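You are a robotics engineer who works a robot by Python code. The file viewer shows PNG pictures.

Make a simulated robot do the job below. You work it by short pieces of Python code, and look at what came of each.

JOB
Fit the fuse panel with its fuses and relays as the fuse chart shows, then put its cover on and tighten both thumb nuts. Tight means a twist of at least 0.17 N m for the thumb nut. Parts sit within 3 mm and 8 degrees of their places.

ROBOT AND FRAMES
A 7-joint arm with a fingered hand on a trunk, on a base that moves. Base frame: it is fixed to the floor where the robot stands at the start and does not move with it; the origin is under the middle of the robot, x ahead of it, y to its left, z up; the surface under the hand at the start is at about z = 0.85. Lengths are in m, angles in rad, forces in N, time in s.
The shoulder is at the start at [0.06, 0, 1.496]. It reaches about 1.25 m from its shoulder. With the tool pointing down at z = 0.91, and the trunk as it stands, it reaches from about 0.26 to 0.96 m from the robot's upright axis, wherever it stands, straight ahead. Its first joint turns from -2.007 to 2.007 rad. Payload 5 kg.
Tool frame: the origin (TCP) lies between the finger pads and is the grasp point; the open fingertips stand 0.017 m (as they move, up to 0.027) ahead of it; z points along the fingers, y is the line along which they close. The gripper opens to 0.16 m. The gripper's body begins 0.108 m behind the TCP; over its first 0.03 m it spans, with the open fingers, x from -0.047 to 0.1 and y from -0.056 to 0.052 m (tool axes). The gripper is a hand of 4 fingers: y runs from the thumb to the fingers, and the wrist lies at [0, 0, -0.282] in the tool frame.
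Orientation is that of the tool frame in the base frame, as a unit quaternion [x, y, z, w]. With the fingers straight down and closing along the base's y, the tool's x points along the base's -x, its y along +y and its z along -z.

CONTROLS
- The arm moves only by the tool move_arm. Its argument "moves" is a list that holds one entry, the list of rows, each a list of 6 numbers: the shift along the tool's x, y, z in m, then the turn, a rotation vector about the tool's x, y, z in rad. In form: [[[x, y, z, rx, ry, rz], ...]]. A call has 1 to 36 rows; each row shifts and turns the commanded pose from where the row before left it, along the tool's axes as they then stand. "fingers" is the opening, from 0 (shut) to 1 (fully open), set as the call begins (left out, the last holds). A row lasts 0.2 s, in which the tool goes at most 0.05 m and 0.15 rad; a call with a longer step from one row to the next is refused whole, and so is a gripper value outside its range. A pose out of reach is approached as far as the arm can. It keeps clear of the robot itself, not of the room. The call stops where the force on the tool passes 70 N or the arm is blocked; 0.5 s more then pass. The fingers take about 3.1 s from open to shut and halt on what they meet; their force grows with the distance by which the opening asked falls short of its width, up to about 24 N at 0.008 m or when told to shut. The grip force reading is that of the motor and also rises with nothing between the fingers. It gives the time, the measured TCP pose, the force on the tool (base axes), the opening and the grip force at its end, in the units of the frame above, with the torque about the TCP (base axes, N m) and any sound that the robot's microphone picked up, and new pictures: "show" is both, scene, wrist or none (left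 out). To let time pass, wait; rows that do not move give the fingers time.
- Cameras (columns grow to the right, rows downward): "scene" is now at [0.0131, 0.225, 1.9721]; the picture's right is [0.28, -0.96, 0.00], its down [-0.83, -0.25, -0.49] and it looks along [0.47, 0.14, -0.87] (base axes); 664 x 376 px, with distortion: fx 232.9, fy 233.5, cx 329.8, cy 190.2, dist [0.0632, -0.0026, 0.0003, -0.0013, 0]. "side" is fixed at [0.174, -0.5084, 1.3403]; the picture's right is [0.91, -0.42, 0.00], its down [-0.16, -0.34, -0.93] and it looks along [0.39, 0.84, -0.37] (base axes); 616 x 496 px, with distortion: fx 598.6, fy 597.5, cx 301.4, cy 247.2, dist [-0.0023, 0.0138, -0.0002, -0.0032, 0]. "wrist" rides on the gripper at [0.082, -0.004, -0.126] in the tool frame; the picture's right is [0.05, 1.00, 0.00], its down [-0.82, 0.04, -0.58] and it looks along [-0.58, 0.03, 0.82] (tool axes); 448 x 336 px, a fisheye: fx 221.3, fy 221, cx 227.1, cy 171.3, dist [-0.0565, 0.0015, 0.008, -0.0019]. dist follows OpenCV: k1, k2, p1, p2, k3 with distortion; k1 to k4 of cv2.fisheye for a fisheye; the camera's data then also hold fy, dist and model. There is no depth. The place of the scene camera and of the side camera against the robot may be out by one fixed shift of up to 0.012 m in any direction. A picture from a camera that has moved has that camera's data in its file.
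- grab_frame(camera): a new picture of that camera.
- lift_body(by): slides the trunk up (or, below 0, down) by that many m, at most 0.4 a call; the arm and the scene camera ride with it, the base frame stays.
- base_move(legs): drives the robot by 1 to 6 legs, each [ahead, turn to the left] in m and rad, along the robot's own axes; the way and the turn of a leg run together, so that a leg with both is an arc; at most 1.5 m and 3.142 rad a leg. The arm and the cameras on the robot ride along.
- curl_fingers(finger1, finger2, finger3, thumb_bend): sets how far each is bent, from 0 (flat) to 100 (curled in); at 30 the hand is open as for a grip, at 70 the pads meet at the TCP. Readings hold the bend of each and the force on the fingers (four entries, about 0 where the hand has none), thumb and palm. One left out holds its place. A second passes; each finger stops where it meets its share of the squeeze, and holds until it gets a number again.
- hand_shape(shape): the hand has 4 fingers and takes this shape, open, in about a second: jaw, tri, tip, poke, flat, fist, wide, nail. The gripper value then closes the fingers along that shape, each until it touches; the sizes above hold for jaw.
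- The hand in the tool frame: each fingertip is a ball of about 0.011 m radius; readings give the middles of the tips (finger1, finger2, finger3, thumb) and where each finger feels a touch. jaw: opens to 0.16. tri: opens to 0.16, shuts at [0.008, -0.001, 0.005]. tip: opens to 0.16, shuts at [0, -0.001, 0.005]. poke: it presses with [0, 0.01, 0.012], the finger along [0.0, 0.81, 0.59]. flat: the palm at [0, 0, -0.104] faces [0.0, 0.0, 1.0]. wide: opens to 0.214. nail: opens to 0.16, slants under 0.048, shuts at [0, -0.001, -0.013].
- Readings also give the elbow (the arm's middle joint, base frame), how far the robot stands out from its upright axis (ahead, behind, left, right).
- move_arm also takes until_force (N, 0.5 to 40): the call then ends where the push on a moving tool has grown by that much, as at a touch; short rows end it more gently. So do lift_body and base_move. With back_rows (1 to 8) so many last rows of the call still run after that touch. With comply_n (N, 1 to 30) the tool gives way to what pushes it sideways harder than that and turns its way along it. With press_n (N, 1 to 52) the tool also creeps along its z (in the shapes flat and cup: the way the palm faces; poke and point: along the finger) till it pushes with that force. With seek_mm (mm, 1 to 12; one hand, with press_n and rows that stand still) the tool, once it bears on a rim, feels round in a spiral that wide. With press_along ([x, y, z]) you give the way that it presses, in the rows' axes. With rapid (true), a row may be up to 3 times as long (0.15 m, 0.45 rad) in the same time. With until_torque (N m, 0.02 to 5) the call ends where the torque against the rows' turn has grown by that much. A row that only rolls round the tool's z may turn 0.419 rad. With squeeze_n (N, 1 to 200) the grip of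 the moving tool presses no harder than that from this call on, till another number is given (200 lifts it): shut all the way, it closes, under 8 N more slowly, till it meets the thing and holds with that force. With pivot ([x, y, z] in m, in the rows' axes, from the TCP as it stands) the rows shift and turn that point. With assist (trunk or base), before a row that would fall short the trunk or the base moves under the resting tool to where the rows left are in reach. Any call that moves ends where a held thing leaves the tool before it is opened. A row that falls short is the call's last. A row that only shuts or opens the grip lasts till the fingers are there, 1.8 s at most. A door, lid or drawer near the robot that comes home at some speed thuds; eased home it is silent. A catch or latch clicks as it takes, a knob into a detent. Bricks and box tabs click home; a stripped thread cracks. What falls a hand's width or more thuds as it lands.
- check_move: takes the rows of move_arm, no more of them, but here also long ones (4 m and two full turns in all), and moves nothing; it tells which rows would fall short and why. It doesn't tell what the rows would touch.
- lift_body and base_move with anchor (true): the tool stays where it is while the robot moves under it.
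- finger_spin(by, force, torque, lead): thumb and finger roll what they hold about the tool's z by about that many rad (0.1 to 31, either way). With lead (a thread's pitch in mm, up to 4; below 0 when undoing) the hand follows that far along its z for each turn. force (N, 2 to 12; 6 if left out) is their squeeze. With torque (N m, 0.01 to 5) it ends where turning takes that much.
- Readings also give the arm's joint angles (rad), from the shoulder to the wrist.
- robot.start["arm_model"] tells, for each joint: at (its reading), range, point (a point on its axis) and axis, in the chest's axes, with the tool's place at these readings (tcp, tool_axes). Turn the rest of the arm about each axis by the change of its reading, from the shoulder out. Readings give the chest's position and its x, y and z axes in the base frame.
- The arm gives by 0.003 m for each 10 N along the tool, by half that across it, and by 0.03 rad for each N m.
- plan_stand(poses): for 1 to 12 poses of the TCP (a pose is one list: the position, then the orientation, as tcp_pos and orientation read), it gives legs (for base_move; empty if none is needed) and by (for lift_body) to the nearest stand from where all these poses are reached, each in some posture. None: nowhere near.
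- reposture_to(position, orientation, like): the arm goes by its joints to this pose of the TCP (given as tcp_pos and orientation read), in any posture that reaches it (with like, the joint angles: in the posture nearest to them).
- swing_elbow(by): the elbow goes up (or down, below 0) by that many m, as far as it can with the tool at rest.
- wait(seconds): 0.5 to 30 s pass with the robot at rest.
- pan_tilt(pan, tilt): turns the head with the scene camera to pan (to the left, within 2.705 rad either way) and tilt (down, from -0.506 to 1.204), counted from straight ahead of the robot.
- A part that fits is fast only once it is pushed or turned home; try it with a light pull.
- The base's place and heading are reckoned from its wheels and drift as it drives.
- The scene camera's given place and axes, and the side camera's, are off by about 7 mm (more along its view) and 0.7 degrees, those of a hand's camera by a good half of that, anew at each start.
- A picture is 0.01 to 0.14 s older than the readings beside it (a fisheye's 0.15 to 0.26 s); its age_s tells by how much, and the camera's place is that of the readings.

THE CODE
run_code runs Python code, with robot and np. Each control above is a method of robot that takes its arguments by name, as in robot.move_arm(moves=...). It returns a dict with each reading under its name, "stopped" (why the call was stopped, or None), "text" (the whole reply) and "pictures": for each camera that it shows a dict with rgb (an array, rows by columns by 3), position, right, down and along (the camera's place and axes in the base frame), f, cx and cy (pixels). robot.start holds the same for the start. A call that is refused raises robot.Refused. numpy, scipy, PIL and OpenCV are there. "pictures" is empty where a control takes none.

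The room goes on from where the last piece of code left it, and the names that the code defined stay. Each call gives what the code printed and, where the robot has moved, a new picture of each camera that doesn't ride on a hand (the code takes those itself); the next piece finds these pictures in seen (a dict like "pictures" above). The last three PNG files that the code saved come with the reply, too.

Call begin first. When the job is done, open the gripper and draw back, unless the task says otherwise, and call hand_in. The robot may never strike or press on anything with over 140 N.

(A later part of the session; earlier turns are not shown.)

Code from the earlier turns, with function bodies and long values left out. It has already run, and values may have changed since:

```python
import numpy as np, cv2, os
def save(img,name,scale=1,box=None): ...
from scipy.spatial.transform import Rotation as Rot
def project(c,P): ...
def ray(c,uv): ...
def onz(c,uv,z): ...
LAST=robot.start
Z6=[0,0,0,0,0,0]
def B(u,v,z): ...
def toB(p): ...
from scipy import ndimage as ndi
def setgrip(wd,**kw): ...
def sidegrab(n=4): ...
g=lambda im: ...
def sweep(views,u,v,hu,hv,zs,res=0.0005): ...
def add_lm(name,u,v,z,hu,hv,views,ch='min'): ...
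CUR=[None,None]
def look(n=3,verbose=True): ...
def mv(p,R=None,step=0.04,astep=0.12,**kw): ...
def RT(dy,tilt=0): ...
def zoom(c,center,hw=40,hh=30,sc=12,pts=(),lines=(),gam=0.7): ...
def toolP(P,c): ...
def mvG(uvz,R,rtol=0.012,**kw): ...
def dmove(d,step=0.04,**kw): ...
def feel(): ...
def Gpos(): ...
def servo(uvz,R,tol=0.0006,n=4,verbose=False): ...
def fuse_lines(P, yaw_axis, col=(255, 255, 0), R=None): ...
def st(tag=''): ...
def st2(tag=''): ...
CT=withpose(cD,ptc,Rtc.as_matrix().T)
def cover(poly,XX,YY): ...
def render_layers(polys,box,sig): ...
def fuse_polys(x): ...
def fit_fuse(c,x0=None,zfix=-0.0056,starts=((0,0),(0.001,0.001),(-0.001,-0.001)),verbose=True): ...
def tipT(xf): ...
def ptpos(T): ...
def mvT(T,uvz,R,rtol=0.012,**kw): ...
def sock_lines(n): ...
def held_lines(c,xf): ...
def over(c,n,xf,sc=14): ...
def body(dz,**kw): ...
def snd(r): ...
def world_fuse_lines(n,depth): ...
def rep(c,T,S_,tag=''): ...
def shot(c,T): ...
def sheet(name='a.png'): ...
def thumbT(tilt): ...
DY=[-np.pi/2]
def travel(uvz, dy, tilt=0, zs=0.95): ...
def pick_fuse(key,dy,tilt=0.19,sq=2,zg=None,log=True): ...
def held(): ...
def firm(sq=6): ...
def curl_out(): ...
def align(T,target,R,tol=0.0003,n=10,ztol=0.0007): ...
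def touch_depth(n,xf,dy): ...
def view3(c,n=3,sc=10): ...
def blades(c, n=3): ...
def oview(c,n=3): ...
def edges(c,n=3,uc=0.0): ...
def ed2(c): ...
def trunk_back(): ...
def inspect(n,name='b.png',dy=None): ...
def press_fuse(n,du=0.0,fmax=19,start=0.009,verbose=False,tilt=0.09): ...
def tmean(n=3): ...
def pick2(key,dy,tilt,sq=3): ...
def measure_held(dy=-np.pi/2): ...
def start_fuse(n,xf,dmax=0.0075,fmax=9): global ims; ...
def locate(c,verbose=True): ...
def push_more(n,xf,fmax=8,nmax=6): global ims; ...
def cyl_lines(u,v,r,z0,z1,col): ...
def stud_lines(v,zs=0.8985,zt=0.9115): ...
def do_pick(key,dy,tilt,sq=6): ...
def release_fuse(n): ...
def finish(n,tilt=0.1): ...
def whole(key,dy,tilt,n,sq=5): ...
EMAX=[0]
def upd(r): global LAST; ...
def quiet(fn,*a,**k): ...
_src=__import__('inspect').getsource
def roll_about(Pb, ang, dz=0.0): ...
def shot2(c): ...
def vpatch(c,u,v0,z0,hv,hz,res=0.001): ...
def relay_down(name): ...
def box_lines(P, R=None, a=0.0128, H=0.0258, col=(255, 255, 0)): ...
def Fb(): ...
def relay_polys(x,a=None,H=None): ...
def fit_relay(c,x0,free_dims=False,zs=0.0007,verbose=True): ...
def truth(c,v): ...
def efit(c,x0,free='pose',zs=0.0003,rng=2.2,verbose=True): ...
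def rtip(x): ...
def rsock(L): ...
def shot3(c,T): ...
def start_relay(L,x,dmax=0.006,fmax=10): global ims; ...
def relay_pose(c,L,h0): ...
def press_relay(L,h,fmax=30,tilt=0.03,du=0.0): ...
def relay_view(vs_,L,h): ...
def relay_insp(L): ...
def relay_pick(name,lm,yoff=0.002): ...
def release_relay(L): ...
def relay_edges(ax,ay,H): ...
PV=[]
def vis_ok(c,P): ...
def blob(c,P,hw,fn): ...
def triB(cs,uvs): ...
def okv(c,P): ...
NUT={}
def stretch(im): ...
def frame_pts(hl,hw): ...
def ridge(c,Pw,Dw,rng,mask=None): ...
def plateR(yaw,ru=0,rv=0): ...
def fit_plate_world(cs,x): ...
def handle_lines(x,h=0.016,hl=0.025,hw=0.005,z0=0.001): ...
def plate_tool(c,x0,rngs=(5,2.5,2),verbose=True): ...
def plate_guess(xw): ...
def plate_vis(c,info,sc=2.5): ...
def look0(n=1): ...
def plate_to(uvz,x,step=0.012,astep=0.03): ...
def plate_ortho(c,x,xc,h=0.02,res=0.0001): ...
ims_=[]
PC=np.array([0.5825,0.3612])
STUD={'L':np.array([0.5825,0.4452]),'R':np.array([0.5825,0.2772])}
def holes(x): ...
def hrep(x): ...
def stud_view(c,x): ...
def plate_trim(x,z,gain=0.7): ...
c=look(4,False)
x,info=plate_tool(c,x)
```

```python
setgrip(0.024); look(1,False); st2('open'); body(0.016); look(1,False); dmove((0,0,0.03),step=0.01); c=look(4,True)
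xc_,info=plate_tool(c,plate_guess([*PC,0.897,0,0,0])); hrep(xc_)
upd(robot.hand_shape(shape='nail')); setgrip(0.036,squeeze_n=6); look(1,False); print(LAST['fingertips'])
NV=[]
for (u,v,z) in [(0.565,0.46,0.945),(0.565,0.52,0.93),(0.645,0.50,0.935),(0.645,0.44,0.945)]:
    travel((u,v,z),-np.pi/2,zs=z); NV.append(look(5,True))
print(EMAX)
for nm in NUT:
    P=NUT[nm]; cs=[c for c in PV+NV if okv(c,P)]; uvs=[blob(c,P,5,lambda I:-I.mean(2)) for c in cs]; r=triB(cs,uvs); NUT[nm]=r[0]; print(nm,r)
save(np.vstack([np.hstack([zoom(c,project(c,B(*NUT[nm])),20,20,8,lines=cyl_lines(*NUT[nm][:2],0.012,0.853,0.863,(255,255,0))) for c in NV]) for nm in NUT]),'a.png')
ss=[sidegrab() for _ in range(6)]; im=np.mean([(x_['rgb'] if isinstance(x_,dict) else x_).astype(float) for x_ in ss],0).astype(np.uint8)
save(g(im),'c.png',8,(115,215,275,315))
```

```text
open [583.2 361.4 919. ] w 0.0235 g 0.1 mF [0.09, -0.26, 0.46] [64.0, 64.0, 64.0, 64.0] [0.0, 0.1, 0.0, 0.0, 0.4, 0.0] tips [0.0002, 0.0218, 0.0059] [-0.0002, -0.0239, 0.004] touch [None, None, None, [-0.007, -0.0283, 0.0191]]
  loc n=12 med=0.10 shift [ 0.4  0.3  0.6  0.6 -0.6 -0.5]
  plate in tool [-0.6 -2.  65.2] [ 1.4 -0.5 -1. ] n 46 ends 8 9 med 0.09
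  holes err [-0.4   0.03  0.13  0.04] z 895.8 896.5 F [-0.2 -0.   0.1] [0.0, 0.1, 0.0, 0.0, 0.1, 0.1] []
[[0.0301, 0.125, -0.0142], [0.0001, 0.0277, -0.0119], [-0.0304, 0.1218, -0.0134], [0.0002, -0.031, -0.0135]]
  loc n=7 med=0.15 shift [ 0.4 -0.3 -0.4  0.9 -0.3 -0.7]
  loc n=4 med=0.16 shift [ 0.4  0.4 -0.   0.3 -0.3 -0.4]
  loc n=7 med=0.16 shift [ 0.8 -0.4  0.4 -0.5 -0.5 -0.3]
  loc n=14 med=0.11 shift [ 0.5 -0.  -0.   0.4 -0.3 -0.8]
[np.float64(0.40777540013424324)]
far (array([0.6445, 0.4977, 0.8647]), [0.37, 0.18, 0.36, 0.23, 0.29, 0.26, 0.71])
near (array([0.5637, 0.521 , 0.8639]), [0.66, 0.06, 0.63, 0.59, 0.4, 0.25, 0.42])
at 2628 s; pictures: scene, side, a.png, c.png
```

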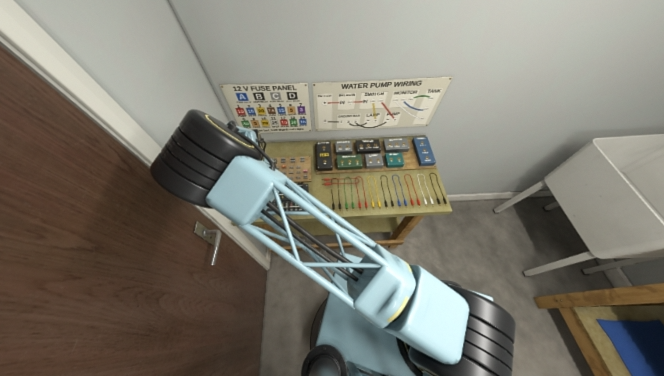

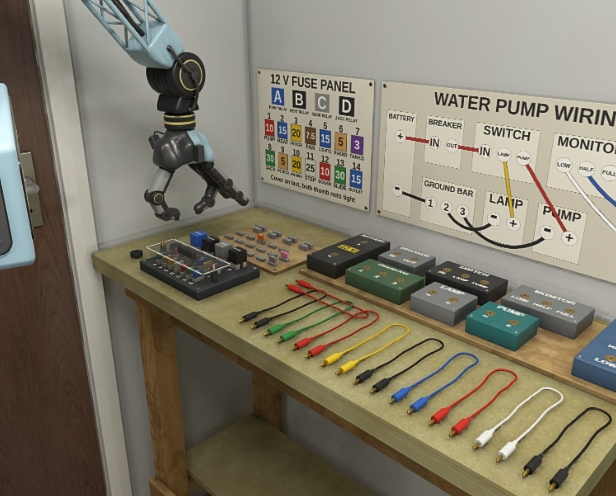

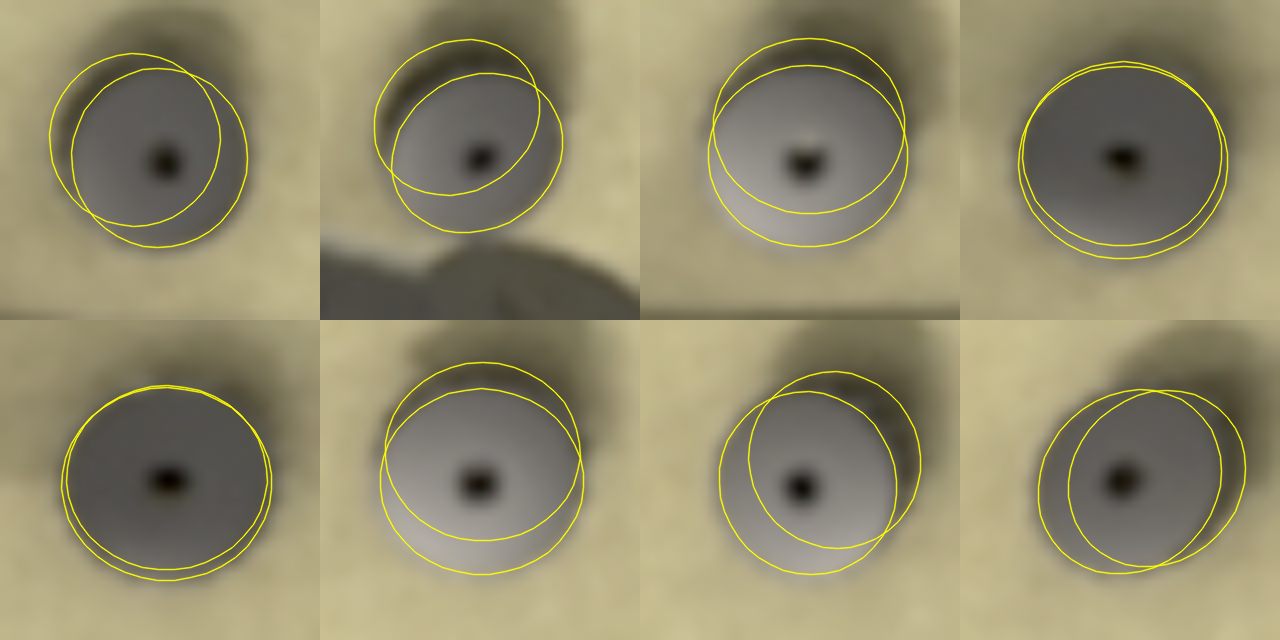

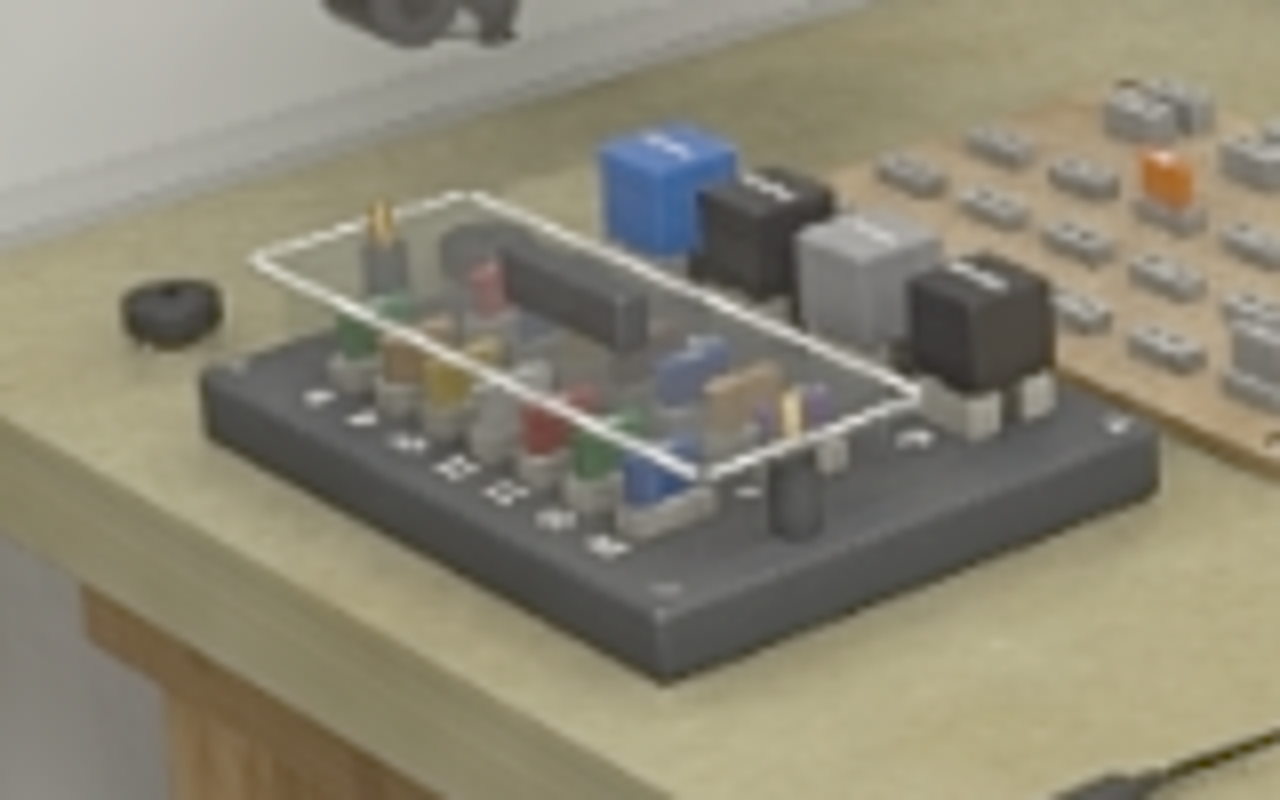

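```python
def AZ(deg): return np.radians(deg)-np.pi/2
NZ=0.8645
def nut_down(nm,az,tilt=0.03):
    P=NUT[nm]; R=RT(AZ(az),tilt); TN=np.array([0,0.0,-0.0135])
    travel((P[0],P[1],0.93),AZ(az),tilt,zs=0.945); look(1,False)
    mvT(TN,(P[0],P[1],0.90),R,step=0.015); c=look(3,True)
    h=toB(onz(c,blob(c,P,5,lambda I:-I.mean(2)),NZ)); h=np.ravel(h); print('  hole seen at',h.round(4))
    mvT(TN,(h[0],h[1],0.882),R,step=0.01); c=look(3,True); assert max(LAST['finger forces'])<0.5
    h=np.ravel(toB(onz(c,blob(c,P,5,lambda I:-I.mean(2)),NZ))); print('  hole seen at',h.round(4))
    align(TN,np.array([h[0],h[1],0.8695]),R,tol=0.0005,n=4)
    for k in range(10):
        if max(LAST['finger forces'])>0.8: break
        body(-0.001); c=look(1,False); print(ptpos(TN).round(4),LAST['mean force'],LAST['finger forces'],LAST.get('touch'))
    c=look(4,True); return c,h
print(_src(onz))
c,h=nut_down('far',15)
save(zoom(c,project(c,B(h[0],h[1],NZ)),60,40,9,lines=cyl_lines(h[0],h[1],0.012,0.856,NZ,(255,255,0))),'a.png'); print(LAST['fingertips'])
```

```text
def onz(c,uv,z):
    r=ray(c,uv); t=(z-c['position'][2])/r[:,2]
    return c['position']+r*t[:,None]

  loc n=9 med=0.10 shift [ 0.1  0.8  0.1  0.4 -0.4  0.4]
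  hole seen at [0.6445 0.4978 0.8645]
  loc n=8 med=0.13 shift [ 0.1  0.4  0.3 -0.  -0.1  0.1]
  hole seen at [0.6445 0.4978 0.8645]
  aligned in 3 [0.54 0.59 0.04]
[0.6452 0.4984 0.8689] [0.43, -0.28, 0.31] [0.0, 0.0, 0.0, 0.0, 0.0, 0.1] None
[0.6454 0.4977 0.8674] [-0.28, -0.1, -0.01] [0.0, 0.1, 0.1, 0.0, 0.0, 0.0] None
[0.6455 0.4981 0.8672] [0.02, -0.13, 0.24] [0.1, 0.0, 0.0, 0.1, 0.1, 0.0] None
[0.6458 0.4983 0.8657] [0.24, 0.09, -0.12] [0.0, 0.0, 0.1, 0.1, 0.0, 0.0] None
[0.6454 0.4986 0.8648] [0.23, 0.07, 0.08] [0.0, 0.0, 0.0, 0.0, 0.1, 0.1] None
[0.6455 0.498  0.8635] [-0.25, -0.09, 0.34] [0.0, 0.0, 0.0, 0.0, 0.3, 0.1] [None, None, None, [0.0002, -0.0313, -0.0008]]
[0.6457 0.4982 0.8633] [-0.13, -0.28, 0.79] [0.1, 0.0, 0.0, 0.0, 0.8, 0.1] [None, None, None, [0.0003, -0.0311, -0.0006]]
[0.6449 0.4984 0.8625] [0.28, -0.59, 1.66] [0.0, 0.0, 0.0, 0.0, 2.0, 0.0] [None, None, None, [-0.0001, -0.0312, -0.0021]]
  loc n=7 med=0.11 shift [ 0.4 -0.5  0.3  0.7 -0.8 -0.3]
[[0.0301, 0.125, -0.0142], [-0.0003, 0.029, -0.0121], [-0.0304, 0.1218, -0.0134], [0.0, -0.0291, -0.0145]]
at 2650 s; pictures: scene, side, a.png
```

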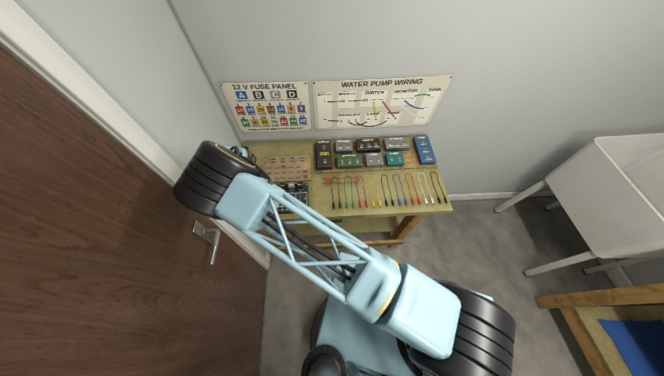

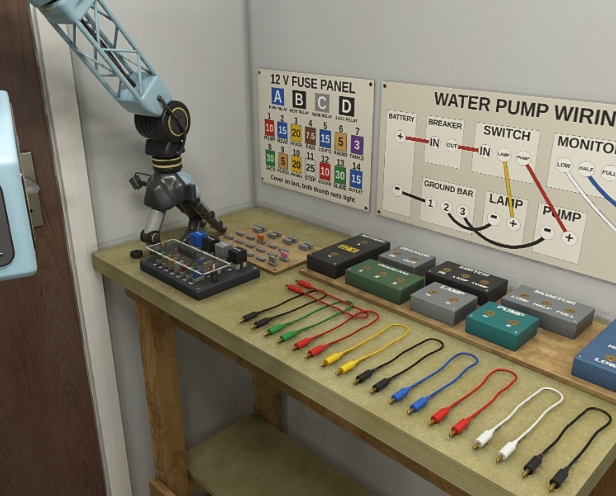

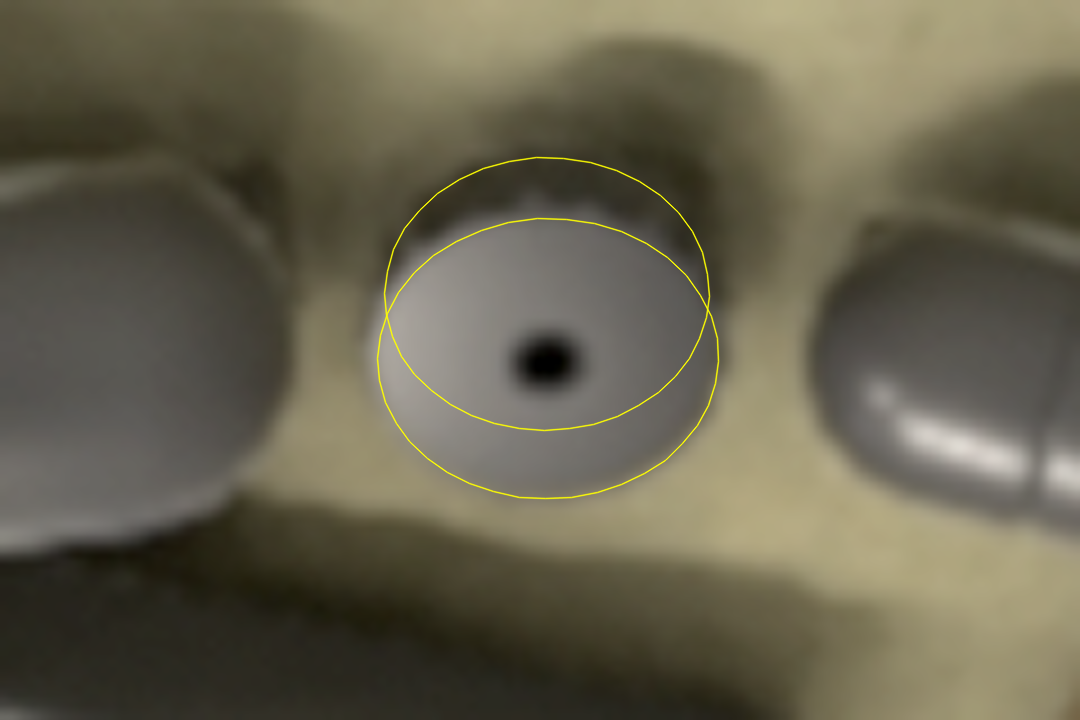

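```python
TN=np.array([0,0.0,-0.0135])
def nut_in_tool(c,z,guess):
    cc=dict(CT); cc['rgb']=c['rgb']; uv0=project(CT,np.array([guess[0],guess[1],z])); hw=6; u0,v0=int(round(uv0[0]))-hw,int(round(uv0[1]))-hw
    I=-cv2.resize(c['rgb'][v0:v0+2*hw+1,u0:u0+2*hw+1].astype(np.float32),None,fx=5,fy=5,interpolation=cv2.INTER_CUBIC).mean(2)
    w=np.clip(I-(I.max()*0.5+np.median(I)*0.5),0,None); lab,n=ndi.label(w>0); w=w*(lab==lab.flat[w.argmax()]); yy,xx=np.mgrid[:w.shape[0],:w.shape[1]]
    uv=np.array([u0+((w*xx).sum()/w.sum()+0.5)/5-0.5,v0+((w*yy).sum()/w.sum()+0.5)/5-0.5]); return onz(CT,uv,z)[0]
def nut_lines(c,T,rot=(0,0,0),H=0.0085):
    t=np.linspace(0,2*np.pi,40); Rn=Rot.from_rotvec(rot); return [(toolP(T+Rn.apply(np.c_[0.012*np.cos(t),0.012*np.sin(t),np.full(40,z)]),c),(255,255,0)) for z in (0,H)]
def nut_grip(h,sq=6):
    body(0.0007); look(1,False)
    upd(robot.move_arm(moves=[[Z6]],fingers=0.012/0.16,squeeze_n=sq)); upd(robot.curl_fingers(finger1=0,finger3=0)); c=look(3,False); st2('closed')
    z=CUR[1].inv().apply(B(h[0],h[1],NZ)-CUR[0])[2]; T=nut_in_tool(c,z,(0,0)); print('  nut top in tool',(T*1e3).round(2)); v=[zoom(c,project(c,toolP(T,c)),30,26,8,lines=nut_lines(c,T))]
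    for dz in (0.002,0.003,0.005):
        dmove((0,0,dz),step=0.001); c=look(2,False); st2('up'); T=nut_in_tool(c,z,T); print('  nut top in tool',(T*1e3).round(2))
        if not held(): break
    curl_out(); c=look(5,False); T=nut_in_tool(c,z,T); print('  nut top in tool',(T*1e3).round(2),tmean(3))
    v.append(zoom(c,project(c,toolP(T,c)),30,26,8,lines=nut_lines(c,T))); save(np.hstack(v),'a.png',1.3); return T
Tn=nut_grip(h)
```

```text
closed [645.8 498.2 853.1] w 0.1345 g 3.6 mF [0.06, 0.05, -0.4] [3.0, 71.0, 3.0, 55.0] [0.0, 3.5, 0.0, 0.1, 3.5, 0.0] tips [-0.0007, 0.0198, -0.013] [-0.0003, -0.0226, -0.0145] touch [None, [0.0, 0.011, -0.0127], None, [0.0005, -0.0135, -0.0154]]
  nut top in tool [ -0.7   -0.99 -15.45]
up [646.1 497.5 854.1] w 0.1345 g 3.4 mF [-0.02, -0.22, 0.33] [3.0, 71.0, 3.0, 55.0] [0.0, 3.4, 0.0, 0.0, 3.5, 0.0] tips [-0.0007, 0.0198, -0.013] [-0.0003, -0.0226, -0.0145] touch [None, [-0.0002, 0.0113, -0.0129], None, [0.0009, -0.0138, -0.0153]]
  nut top in tool [ -0.72  -0.99 -15.45]
up [645.5 497.7 857.8] w 0.1345 g 3.7 mF [0.32, 0.04, -0.05] [3.0, 71.0, 3.0, 55.0] [0.0, 3.5, 0.1, 0.0, 3.5, 0.1] tips [-0.0007, 0.0198, -0.013] [-0.0003, -0.0226, -0.0145] touch [None, [-0.0004, 0.0109, -0.0131], None, [0.0015, -0.0127, -0.0148]]
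  nut top in tool [ -0.72  -0.99 -15.45]
up [646.2 497.6 862.1] w 0.1345 g 3.1 mF [-0.18, -0.06, 0.09] [3.0, 71.0, 3.0, 55.0] [0.0, 3.5, 0.1, 0.1, 3.5, 0.1] tips [-0.0007, 0.0198, -0.013] [-0.0003, -0.0226, -0.0145] touch [None, [-0.0004, 0.0109, -0.0132], None, [0.0009, -0.013, -0.0148]]
  nut top in tool [ -0.7   -1.   -15.45]
  bend [3.0, 71.0, 3.0, 55.0] [0.0, 3.5, 0.1, 0.1, 3.5, 0.1]
  nut top in tool [ -0.72  -0.99 -15.45] [[ 0.0001  0.0114 -0.0129]
 [ 0.0009 -0.0131 -0.0151]]
at 2661 s; pictures: scene, side, a.png
```

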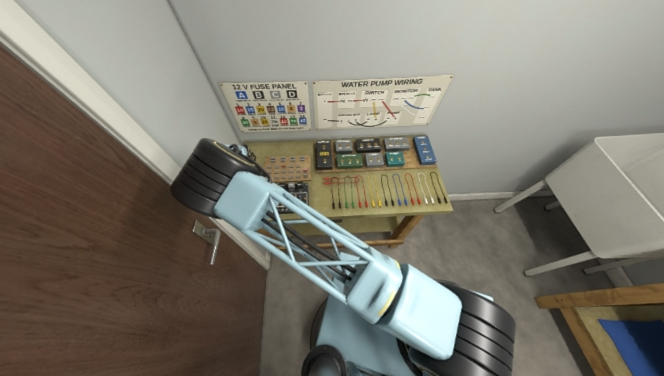

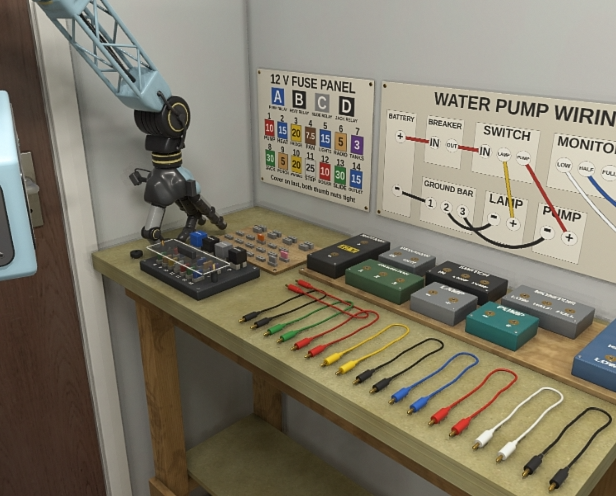

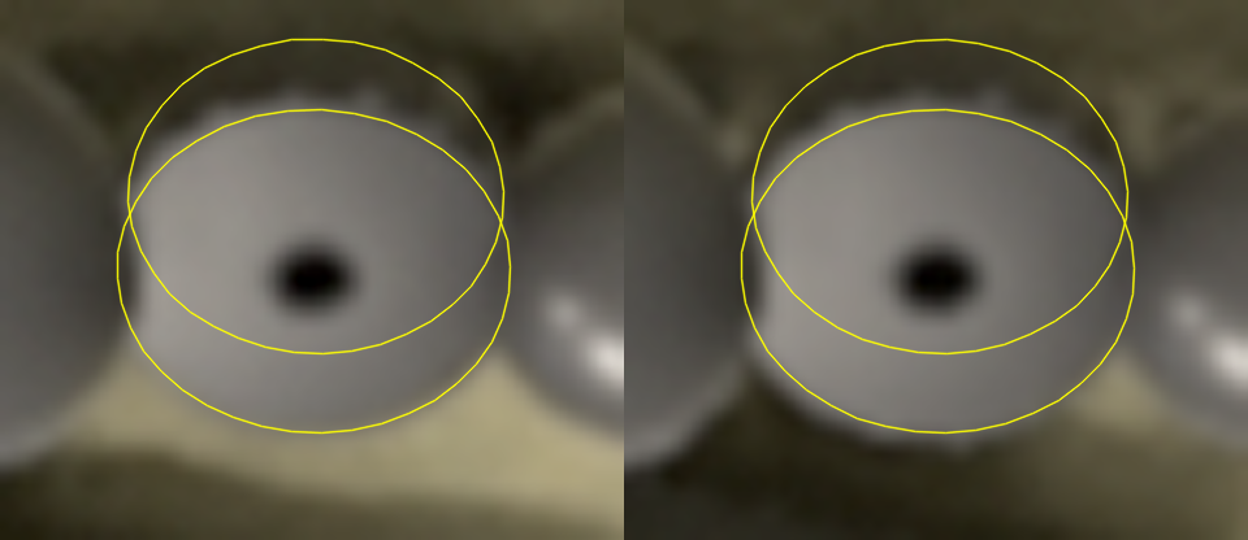

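```python
NH=0.0125
def nut_bot(T,tilt=0.03): return T+Rot.from_rotvec([tilt,0,0]).apply([0,0,NH])
print(RT(0,0.03).apply(Rot.from_rotvec([0.03,0,0]).apply([0,0,1])))
dmove((0,0,0.03),step=0.008); look(1,False); dmove((0,0,0.05),step=0.015); look(1,False)
TB=nut_bot(Tn); R=RT(AZ(0),0.03)
travel((*STUD['R'],0.945),AZ(0),0.03,zs=0.945); c=look(4,True); Tn=nut_in_tool(c,Tn[2],Tn); TB=nut_bot(Tn); print(Tn,LAST['joint angles'])
mvT(TB,(*STUD['R'],0.922),R,step=0.01); c=look(4,True); v=[zoom(c,project(c,toolP(Tn,c))+[0,-8],30,34,8,lines=nut_lines(c,Tn)+cyl_lines(*STUD['R'],0.0022,0.897,0.905,(0,255,255)))]
c=align(TB,np.array([*STUD['R'],0.9085]),R,tol=0.0003,n=10); c=look(4,True); v.append(zoom(c,project(c,toolP(Tn,c))+[0,-8],30,34,8,lines=nut_lines(c,Tn)+cyl_lines(*STUD['R'],0.0022,0.897,0.905,(0,255,255))))
save(np.hstack(v),'a.png',1.3); st2(); print(LAST['text'])
```

```text
[ 0. -0. -1.]
  loc n=15 med=0.08 shift [ 0.8  0.3 -0.5 -0.2 -0.3 -0.9]
[-0.0007 -0.0009 -0.0155] [-1.218, 0.932, -0.44, 1.951, 0.885, 0.435, -0.225]
  loc n=12 med=0.15 shift [ 0.3 -0.1 -0.4  0.   0.  -2.3]
  aligned in 5 [-0.27 -0.01 -0.51]
  loc n=11 med=0.14 shift [-0.2  0.2  0.1 -0.   0.1 -1.4]
 [583.8 277.5 909.1] w 0.1342 g 3.3 mF [0.4, -0.2, -0.15] [3.0, 71.0, 3.0, 55.0] [0.0, 3.5, 0.1, 0.0, 3.4, 0.0] tips [-0.0007, 0.0198, -0.013] [-0.0003, -0.0226, -0.0145] touch [None, [0.0004, 0.0111, -0.013], None, [0.0001, -0.0135, -0.0149]]
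t: 2676.6
tcp_pos: [0.4584, 0.4557, 0.9062]
orientation: [0.578, 0.816, 0.012, 0.013]
ft_force: [0.4, -0.6, -0.8]
mean force: [0.4, -0.2, -0.15]
wrist_torque: [0.03, -0.01, 0.05]
gripper_width: 0.1342
gripper_force: 3.3
shape: fingers
bend: [3.0, 71.0, 3.0, 55.0]
finger forces: [0.0, 3.5, 0.1, 0.0, 3.4, 0.0]
fingertips: [[0.03, 0.1226, -0.0136], [-0.0007, 0.0198, -0.013], [-0.0299, 0.1231, -0.013], [-0.0003, -0.0226, -0.0145]]
touch: [-, [0.0004, 0.0111, -0.013], -, [0.0001, -0.0135, -0.0149]]
joint angles: [-1.18, 0.995, -0.391, 1.922, 0.927, 0.38, -0.262]
elbow: [0.2424, 0.4026, 1.5963]
trunk travel left (down, up): [-0.713, 0.277]
robot x, y, heading: [-0.0006, 0.0005, -0.004]
stands out: [0.601, 0.31, 0.557, 0.35]
chest position: [-0.0003, 0.0004, 1.3608]
chest axes: [[1.0, 0.0, -0.0001], [0.0, 1.0, -0.0004], [0.0001, 0.0004, 1.0]]
head pan, tilt: [0.29, 1.054]
at 2677 s; pictures: scene, side, a.png
```

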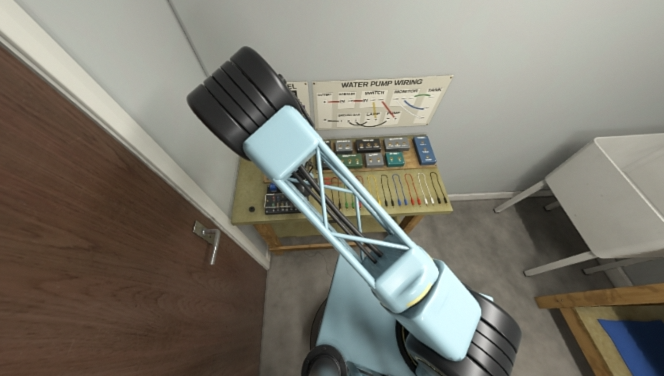

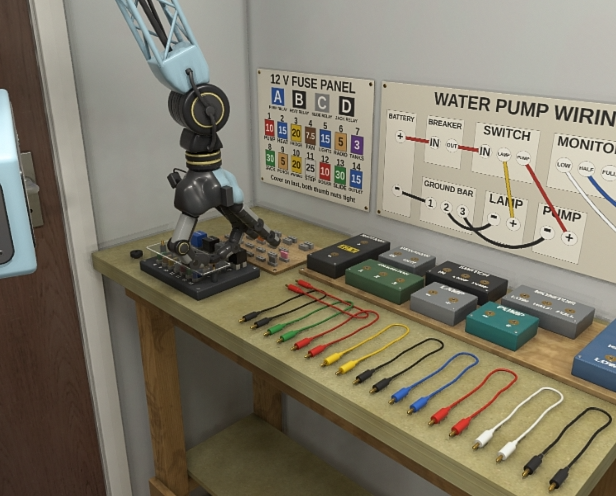

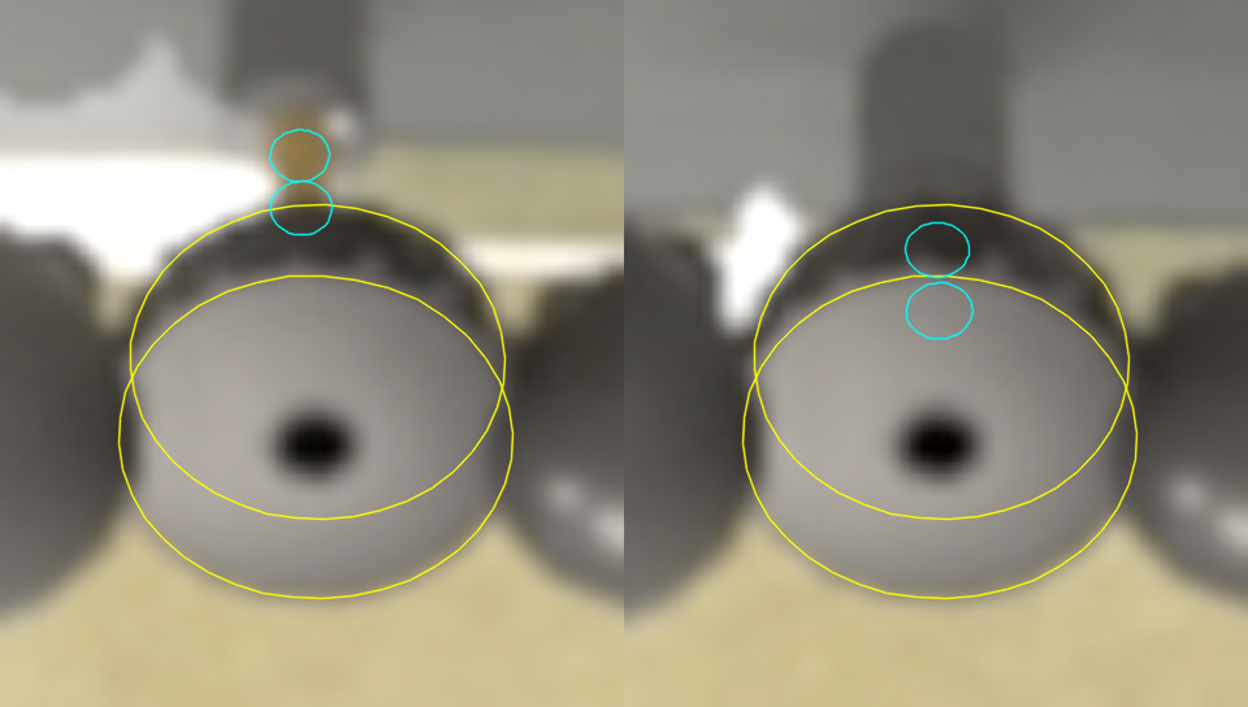

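```python
S_=np.array([*STUD['R'],0.905])
def nrep(c,tag=''):
    global Tn
    t=nut_in_tool(c,Tn[2],Tn); print(tag,((ptpos(TB)-S_)*1e3).round(2),'F',Fb().round(1),'Tq',LAST['wrist_torque'],'ff',LAST['finger forces'],'hole',(t[:2]*1e3).round(2),snd(LAST))
for k in range(16):
    r=body(-0.0008); c=look(1,False); nrep(c,snd(r))
    if LAST['mean force'][2]>1.8 or max(LAST['finger forces'][0],LAST['finger forces'][2])>0.5: break
c=look(4,False); save(zoom(c,project(c,toolP(Tn,c))+[0,-8],30,34,10,lines=nut_lines(c,Tn)),'a.png'); st2()
```

```text
[] [-0.25 -0.01  2.98] F [-0.  -0.1 -0. ] Tq [-0.03, 0.01, -0.03] ff [0.0, 3.5, 0.1, 0.0, 3.5, 0.1] hole [-0.66 -0.9 ] []
[] [0.05 0.26 1.48] F [ 0.   0.1 -0.4] Tq [0.02, -0.02, 0.0] ff [0.0, 3.4, 0.0, 0.0, 3.4, 0.1] hole [-0.65 -0.91] []
[] [-0.92  0.56  1.36] F [-0.2  0.2 -0.1] Tq [0.02, -0.01, 0.02] ff [0.1, 3.5, 0.0, 0.0, 3.5, 0.0] hole [-0.66 -0.9 ] []
[] [-0.78 -0.01  0.02] F [ 0.1  0.1 -0.2] Tq [0.03, 0.01, 0.01] ff [0.1, 3.5, 0.0, 0.0, 3.6, 0.0] hole [-0.65 -0.89] []
[] [-0.36  0.43 -0.62] F [ 0.3 -0.3  0. ] Tq [0.02, -0.01, 0.02] ff [0.0, 3.6, 0.0, 0.0, 3.5, 0.0] hole [-0.65 -0.9 ] []
[] [-0.3  -0.28 -1.78] F [-0.2 -0.1 -0. ] Tq [0.0, -0.01, -0.02] ff [0.1, 3.5, 0.0, 0.0, 3.5, 0.1] hole [-0.65 -0.91] []
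[] [-0.09  0.02 -2.06] F [-0.  -0.1 -0.6] Tq [0.03, 0.01, 0.02] ff [0.0, 3.5, 0.0, 0.0, 3.4, 0.0] hole [-0.65 -0.9 ] []
[] [-0.37  0.4  -3.37] F [ 0.3 -0.1 -0.1] Tq [0.0, -0.01, -0.01] ff [0.0, 3.8, 0.1, 0.0, 3.5, 0.1] hole [-0.76 -0.89] []
[] [-0.36  0.39 -3.34] F [ 0.3 -0.1  0.1] Tq [0.0, -0.04, 0.0] ff [0.0, 3.6, 0.1, 0.0, 3.5, 0.1] hole [-0.76 -0.89] []
[] [-0.21  0.26 -4.68] F [-0.1 -2.1  0.4] Tq [0.03, 0.02, -0.01] ff [0.0, 3.6, 0.0, 0.1, 3.9, 0.1] hole [-1.28 -0.79] []
[] [-0.33  0.24 -5.14] F [ 1.2 -1.8  1.2] Tq [0.02, 0.04, -0.02] ff [0.0, 4.2, 0.0, 0.0, 3.9, 0.0] hole [-1.54 -0.62] []
[] [-0.23  0.15 -5.51] F [-0.1 -1.4  2.7] Tq [0.05, 0.01, 0.01] ff [0.1, 4.4, 0.0, 0.0, 4.4, 0.1] hole [-1.85 -0.69] []
 [583.8 277.7 900.6] w 0.1335 g 4.0 mF [0.46, -1.46, 2.34] [3.0, 71.0, 3.0, 55.0] [0.1, 4.2, 0.0, 0.0, 4.5, 0.1] tips [-0.0007, 0.0198, -0.013] [-0.0003, -0.0226, -0.0145] touch [None, [0.0001, 0.0112, -0.0133], None, [0.0001, -0.0121, -0.0152]]
at 2693 s; pictures: scene, side, a.png
```

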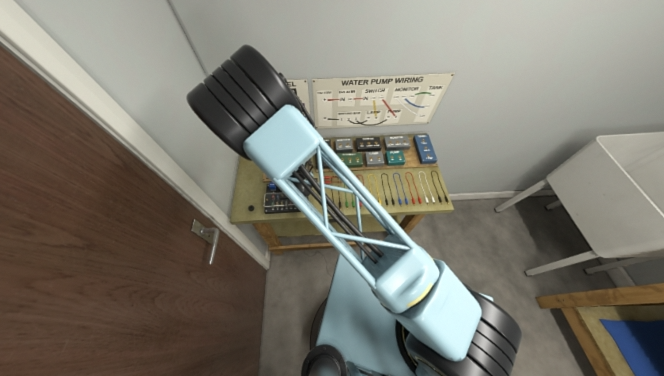

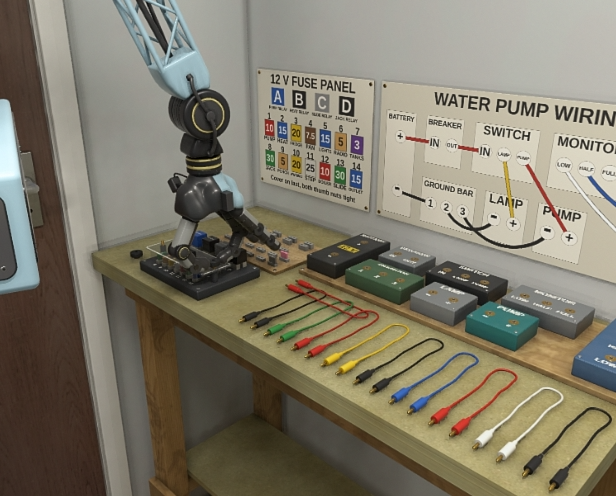

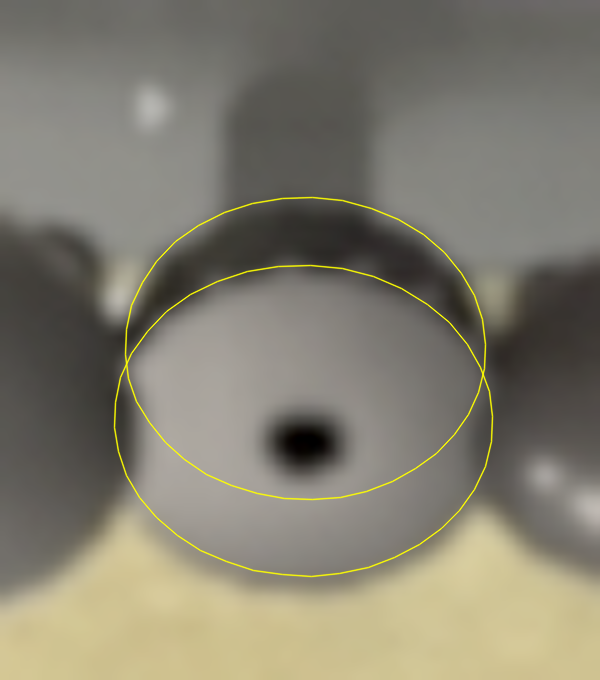

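```python
def turn_about(S2,ang,dz=0.0,dl=(0,0),**kw):
    # clockwise from above by ang about the vertical through the nut
    P=CUR[0]+CUR[1].apply(TB); dR=Rot.from_rotvec([0,0,-ang]); r=mv(P+dR.apply(CUR[0]-P)+B(dl[0],dl[1],dz),dR*CUR[1],step=0.002,astep=0.05,**kw); DY[0]-=ang; return r
dmove((0,-0.0005,0),step=0.001); c=look(1,False); nrep(c)
for k in range(5):
    F=Fb(); r=turn_about(STUD['R'],np.radians(10),dz=-0.0002 if F[2]<1.5 else 0,dl=np.clip(F[:2]*0.00025,-0.0005,0.0005)); c=look(1,False); nrep(c,snd(r))
print(DY,np.degrees(DY[0])+90,c['n'])
c=look(4,True); save(zoom(c,project(c,toolP(Tn,c))+[0,-8],60,44,8,lines=nut_lines(c,Tn)),'a.png'); st2()
```

```text
[-0.15 -0.29 -5.28] F [0.  0.2 1.4] Tq [-0.02, -0.01, -0.02] ff [0.0, 4.3, 0.0, 0.1, 4.4, 0.0] hole [-1.19 -0.68] []
[] [-0.13 -0.42 -6.19] F [-0.9  0.5  3.9] Tq [0.0, -0.01, 0.03] ff [0.0, 4.8, 0.1, 0.0, 5.2, 0.0] hole [-2.02 -0.71] []
[] [-0.4   0.04 -5.91] F [-0.6 -0.4  3.4] Tq [0.02, 0.01, 0.05] ff [0.0, 4.6, 0.0, 0.0, 4.8, 0.1] hole [-2.34 -0.72] []
[] [-0.31 -0.09 -5.56] F [-0.3  0.4  1.2] Tq [0.01, -0.04, 0.02] ff [0.0, 4.2, 0.0, 0.0, 4.7, 0.1] hole [-1.65 -0.81] []
[] [-0.52 -0.16 -6.2 ] F [0.3 0.8 2.9] Tq [-0.02, 0.0, 0.06] ff [0.0, 4.5, 0.0, 0.1, 4.9, 0.1] hole [-1.97 -0.76] []
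  FEW LANDMARKS 3
[] [-0.7   0.07 -6.64] F [0.7 0.4 2.6] Tq [-0.06, 0.0, 0.01] ff [0.0, 4.7, 0.0, 0.0, 4.4, 0.0] hole [-2.   -0.63] []
[np.float64(-2.4434609527920608)] -49.99999999999997 3
  loc n=3 med=0.10 shift [ 0.4 -0.5 -0.1 -0.2 -0.2 -0.8]
  FEW LANDMARKS 3
 [583.1 276.3 899.4] w 0.1329 g 5.0 mF [0.04, 0.44, 2.83] [3.0, 71.0, 3.0, 55.0] [0.0, 4.6, 0.0, 0.0, 4.4, 0.1] tips [-0.0007, 0.0198, -0.013] [-0.0003, -0.0226, -0.0145] touch [None, [-0.0011, 0.0117, -0.0129], None, [0.0011, -0.0112, -0.0147]]
at 2703 s; pictures: scene, side, a.png
```

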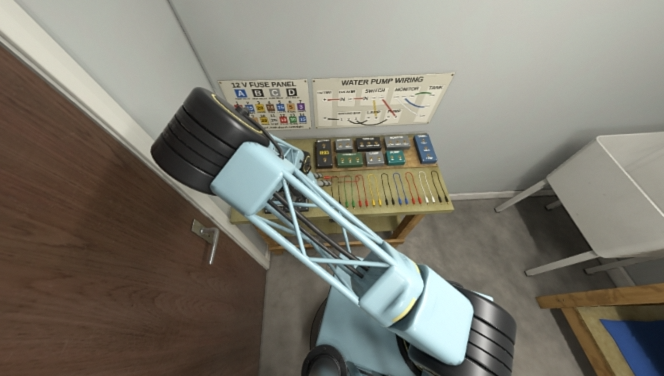

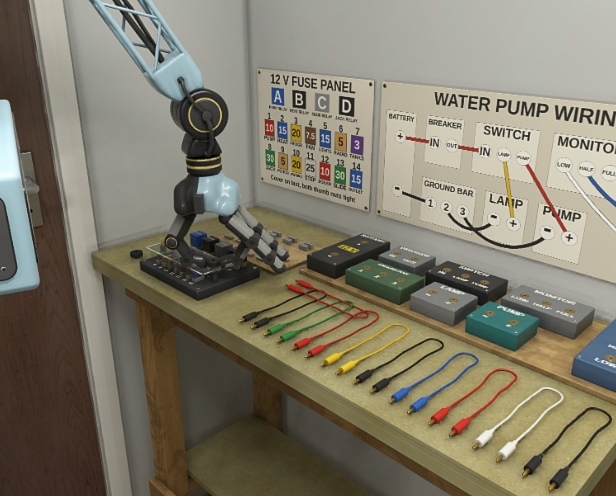

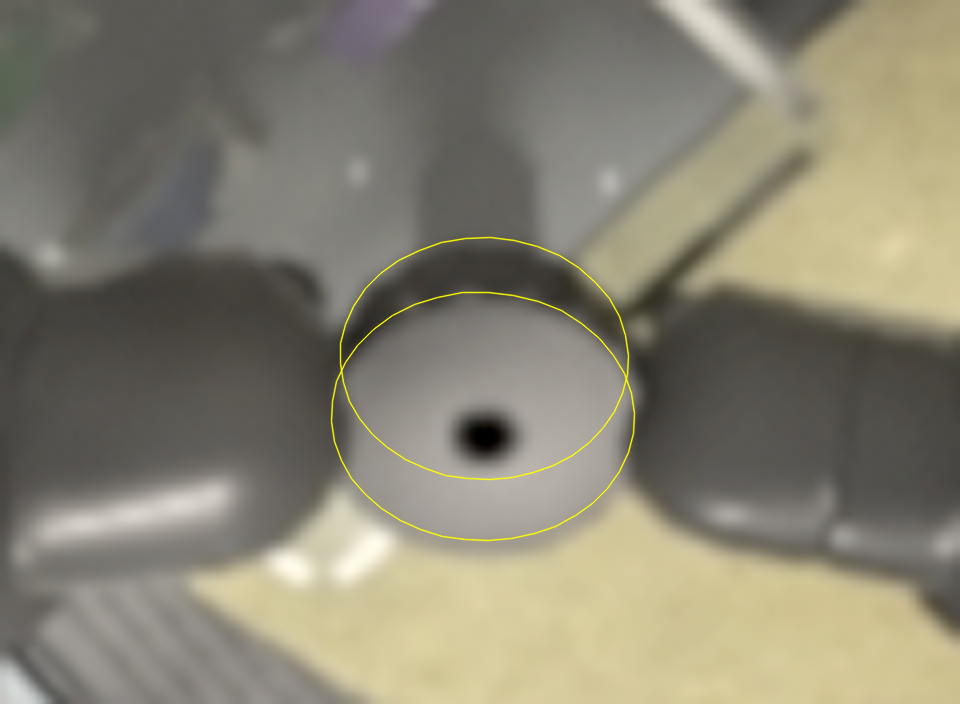

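```python
for k in range(5):
    r=body(0.0008); c=look0(1); nrep(c,snd(r))
    if LAST['mean force'][2]<-1.3: break
z_pull=k+1
```

```text
[] [-1.03  0.1  -6.42] F [ 2.8 -0.2  2.2] Tq [0.0, 0.04, -0.01] ff [0.1, 5.4, 0.0, 0.0, 3.3, 0.0] hole [-1.59 -0.39] []
[] [-0.62  0.22 -5.71] F [ 1.  -0.8 -0.2] Tq [-0.01, 0.01, 0.04] ff [0.1, 4.6, 0.1, 0.0, 3.3, 0.1] hole [-1.38 -0.44] []
[] [-0.94  0.31 -5.34] F [ 2.1 -0.7 -1.3] Tq [0.0, 0.03, 0.01] ff [0.1, 5.0, 0.0, 0.0, 2.7, 0.0] hole [-0.93 -0.23] []
at 2707 s; pictures: scene, side
```

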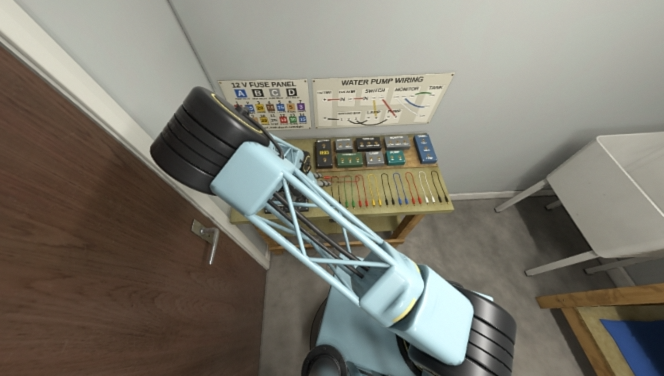

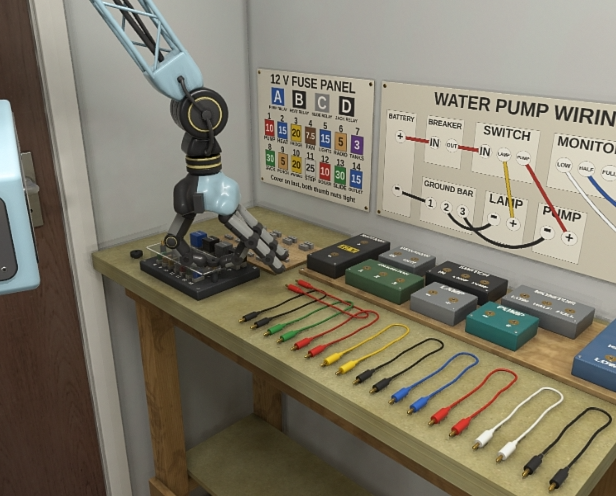

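```python
dmove((0.0004,0,-0.0003),step=0.001); look0(); setgrip(0.033); c=look0(3); st2('open'); print(LAST['shape'])
for L in 'ABCD':
    S2=rsock(L); vs_=[q for q in PV if okv(q,(S2[0],S2[1],0.9075))]; zz=sweep(vs_,S2[0],S2[1],0.004,0.011,np.arange(0.903,0.912,0.0003),0.0003); print(L,len(vs_),zz)
    add_lm('T'+L,S2[0],S2[1],0.9076,0.005,0.0112,vs_)
def nut_z(c,st):
    # height of the hole's middle, taken on the stud's axis
    uv=blob(c,(*STUD[st],0.911),6,lambda I:-I.mean(2)); d=ray(c,uv)[0]; p=np.array(c['position']); a=B(*STUD[st],0)
    t=np.dot(a[:2]-p[:2],d[:2])/np.dot(d[:2],d[:2]); q=p+d*t; return round(q[2]*1e3,2),round(np.linalg.norm(q[:2]-a[:2])*1e3,2)
TA=np.array([-0.0002,-0.0010,-0.0137]); R=RT(DY[0],0.0)
c=look(3,True); print(nut_z(c,'R'))
c=align(TA,np.array([*STUD['R'],0.9120]),R,tol=0.0004,n=8); c=look(4,True); print(nut_z(c,'R'),c['lm']); st2()
save(zoom(c,project(c,toolP(TA,c))+[0,-8],60,44,8,lines=cyl_lines(*STUD['R'],0.012,0.9045,0.9127,(255,255,0))),'a.png')
```

```text
open [583.2 276.1 901.2] w 0.033 g 0.0 mF [0.4, 0.35, 0.18] [2.0, 67.0, 6.0, 52.0] [0.1, 0.0, 0.0, 0.0, 0.0, 0.0] tips [0.0002, 0.0271, -0.0119] [-0.0003, -0.0293, -0.0138] touch None
nail
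A 5 (np.float64(0.9075), np.float32(0.61))
B 4 (np.float64(0.9081), np.float32(0.98))
C 4 (np.float64(0.9078), np.float32(0.57))
D 3 (np.float64(0.9078), np.float32(0.9))
  loc n=4 med=0.17 shift [-0.1  0.2 -0.  -0.3  0.2 -0.2]
(np.float64(913.4), np.float64(0.2))
  aligned in 4 [ 0.35  0.01 -0.51]
  loc n=5 med=0.25 shift [ 0.2  0.9  0.2 -0.2  0.2 -1. ]
(np.float64(913.3), np.float64(0.13)) {'LC': 0.1, 'LD': 0.37, 'L8': 0.02, 'L9': 0.26, 'TD': 0.25}
 [583.6 276.2 901.8] w 0.033 g 0.2 mF [0.04, -0.17, 0.0] [2.0, 67.0, 1.0, 52.0] [0.1, 0.0, 0.0, 0.1, 0.0, 0.1] tips [0.0002, 0.0271, -0.0119] [-0.0003, -0.0293, -0.0138] touch None
at 2717 s; pictures: scene, side, a.png
```

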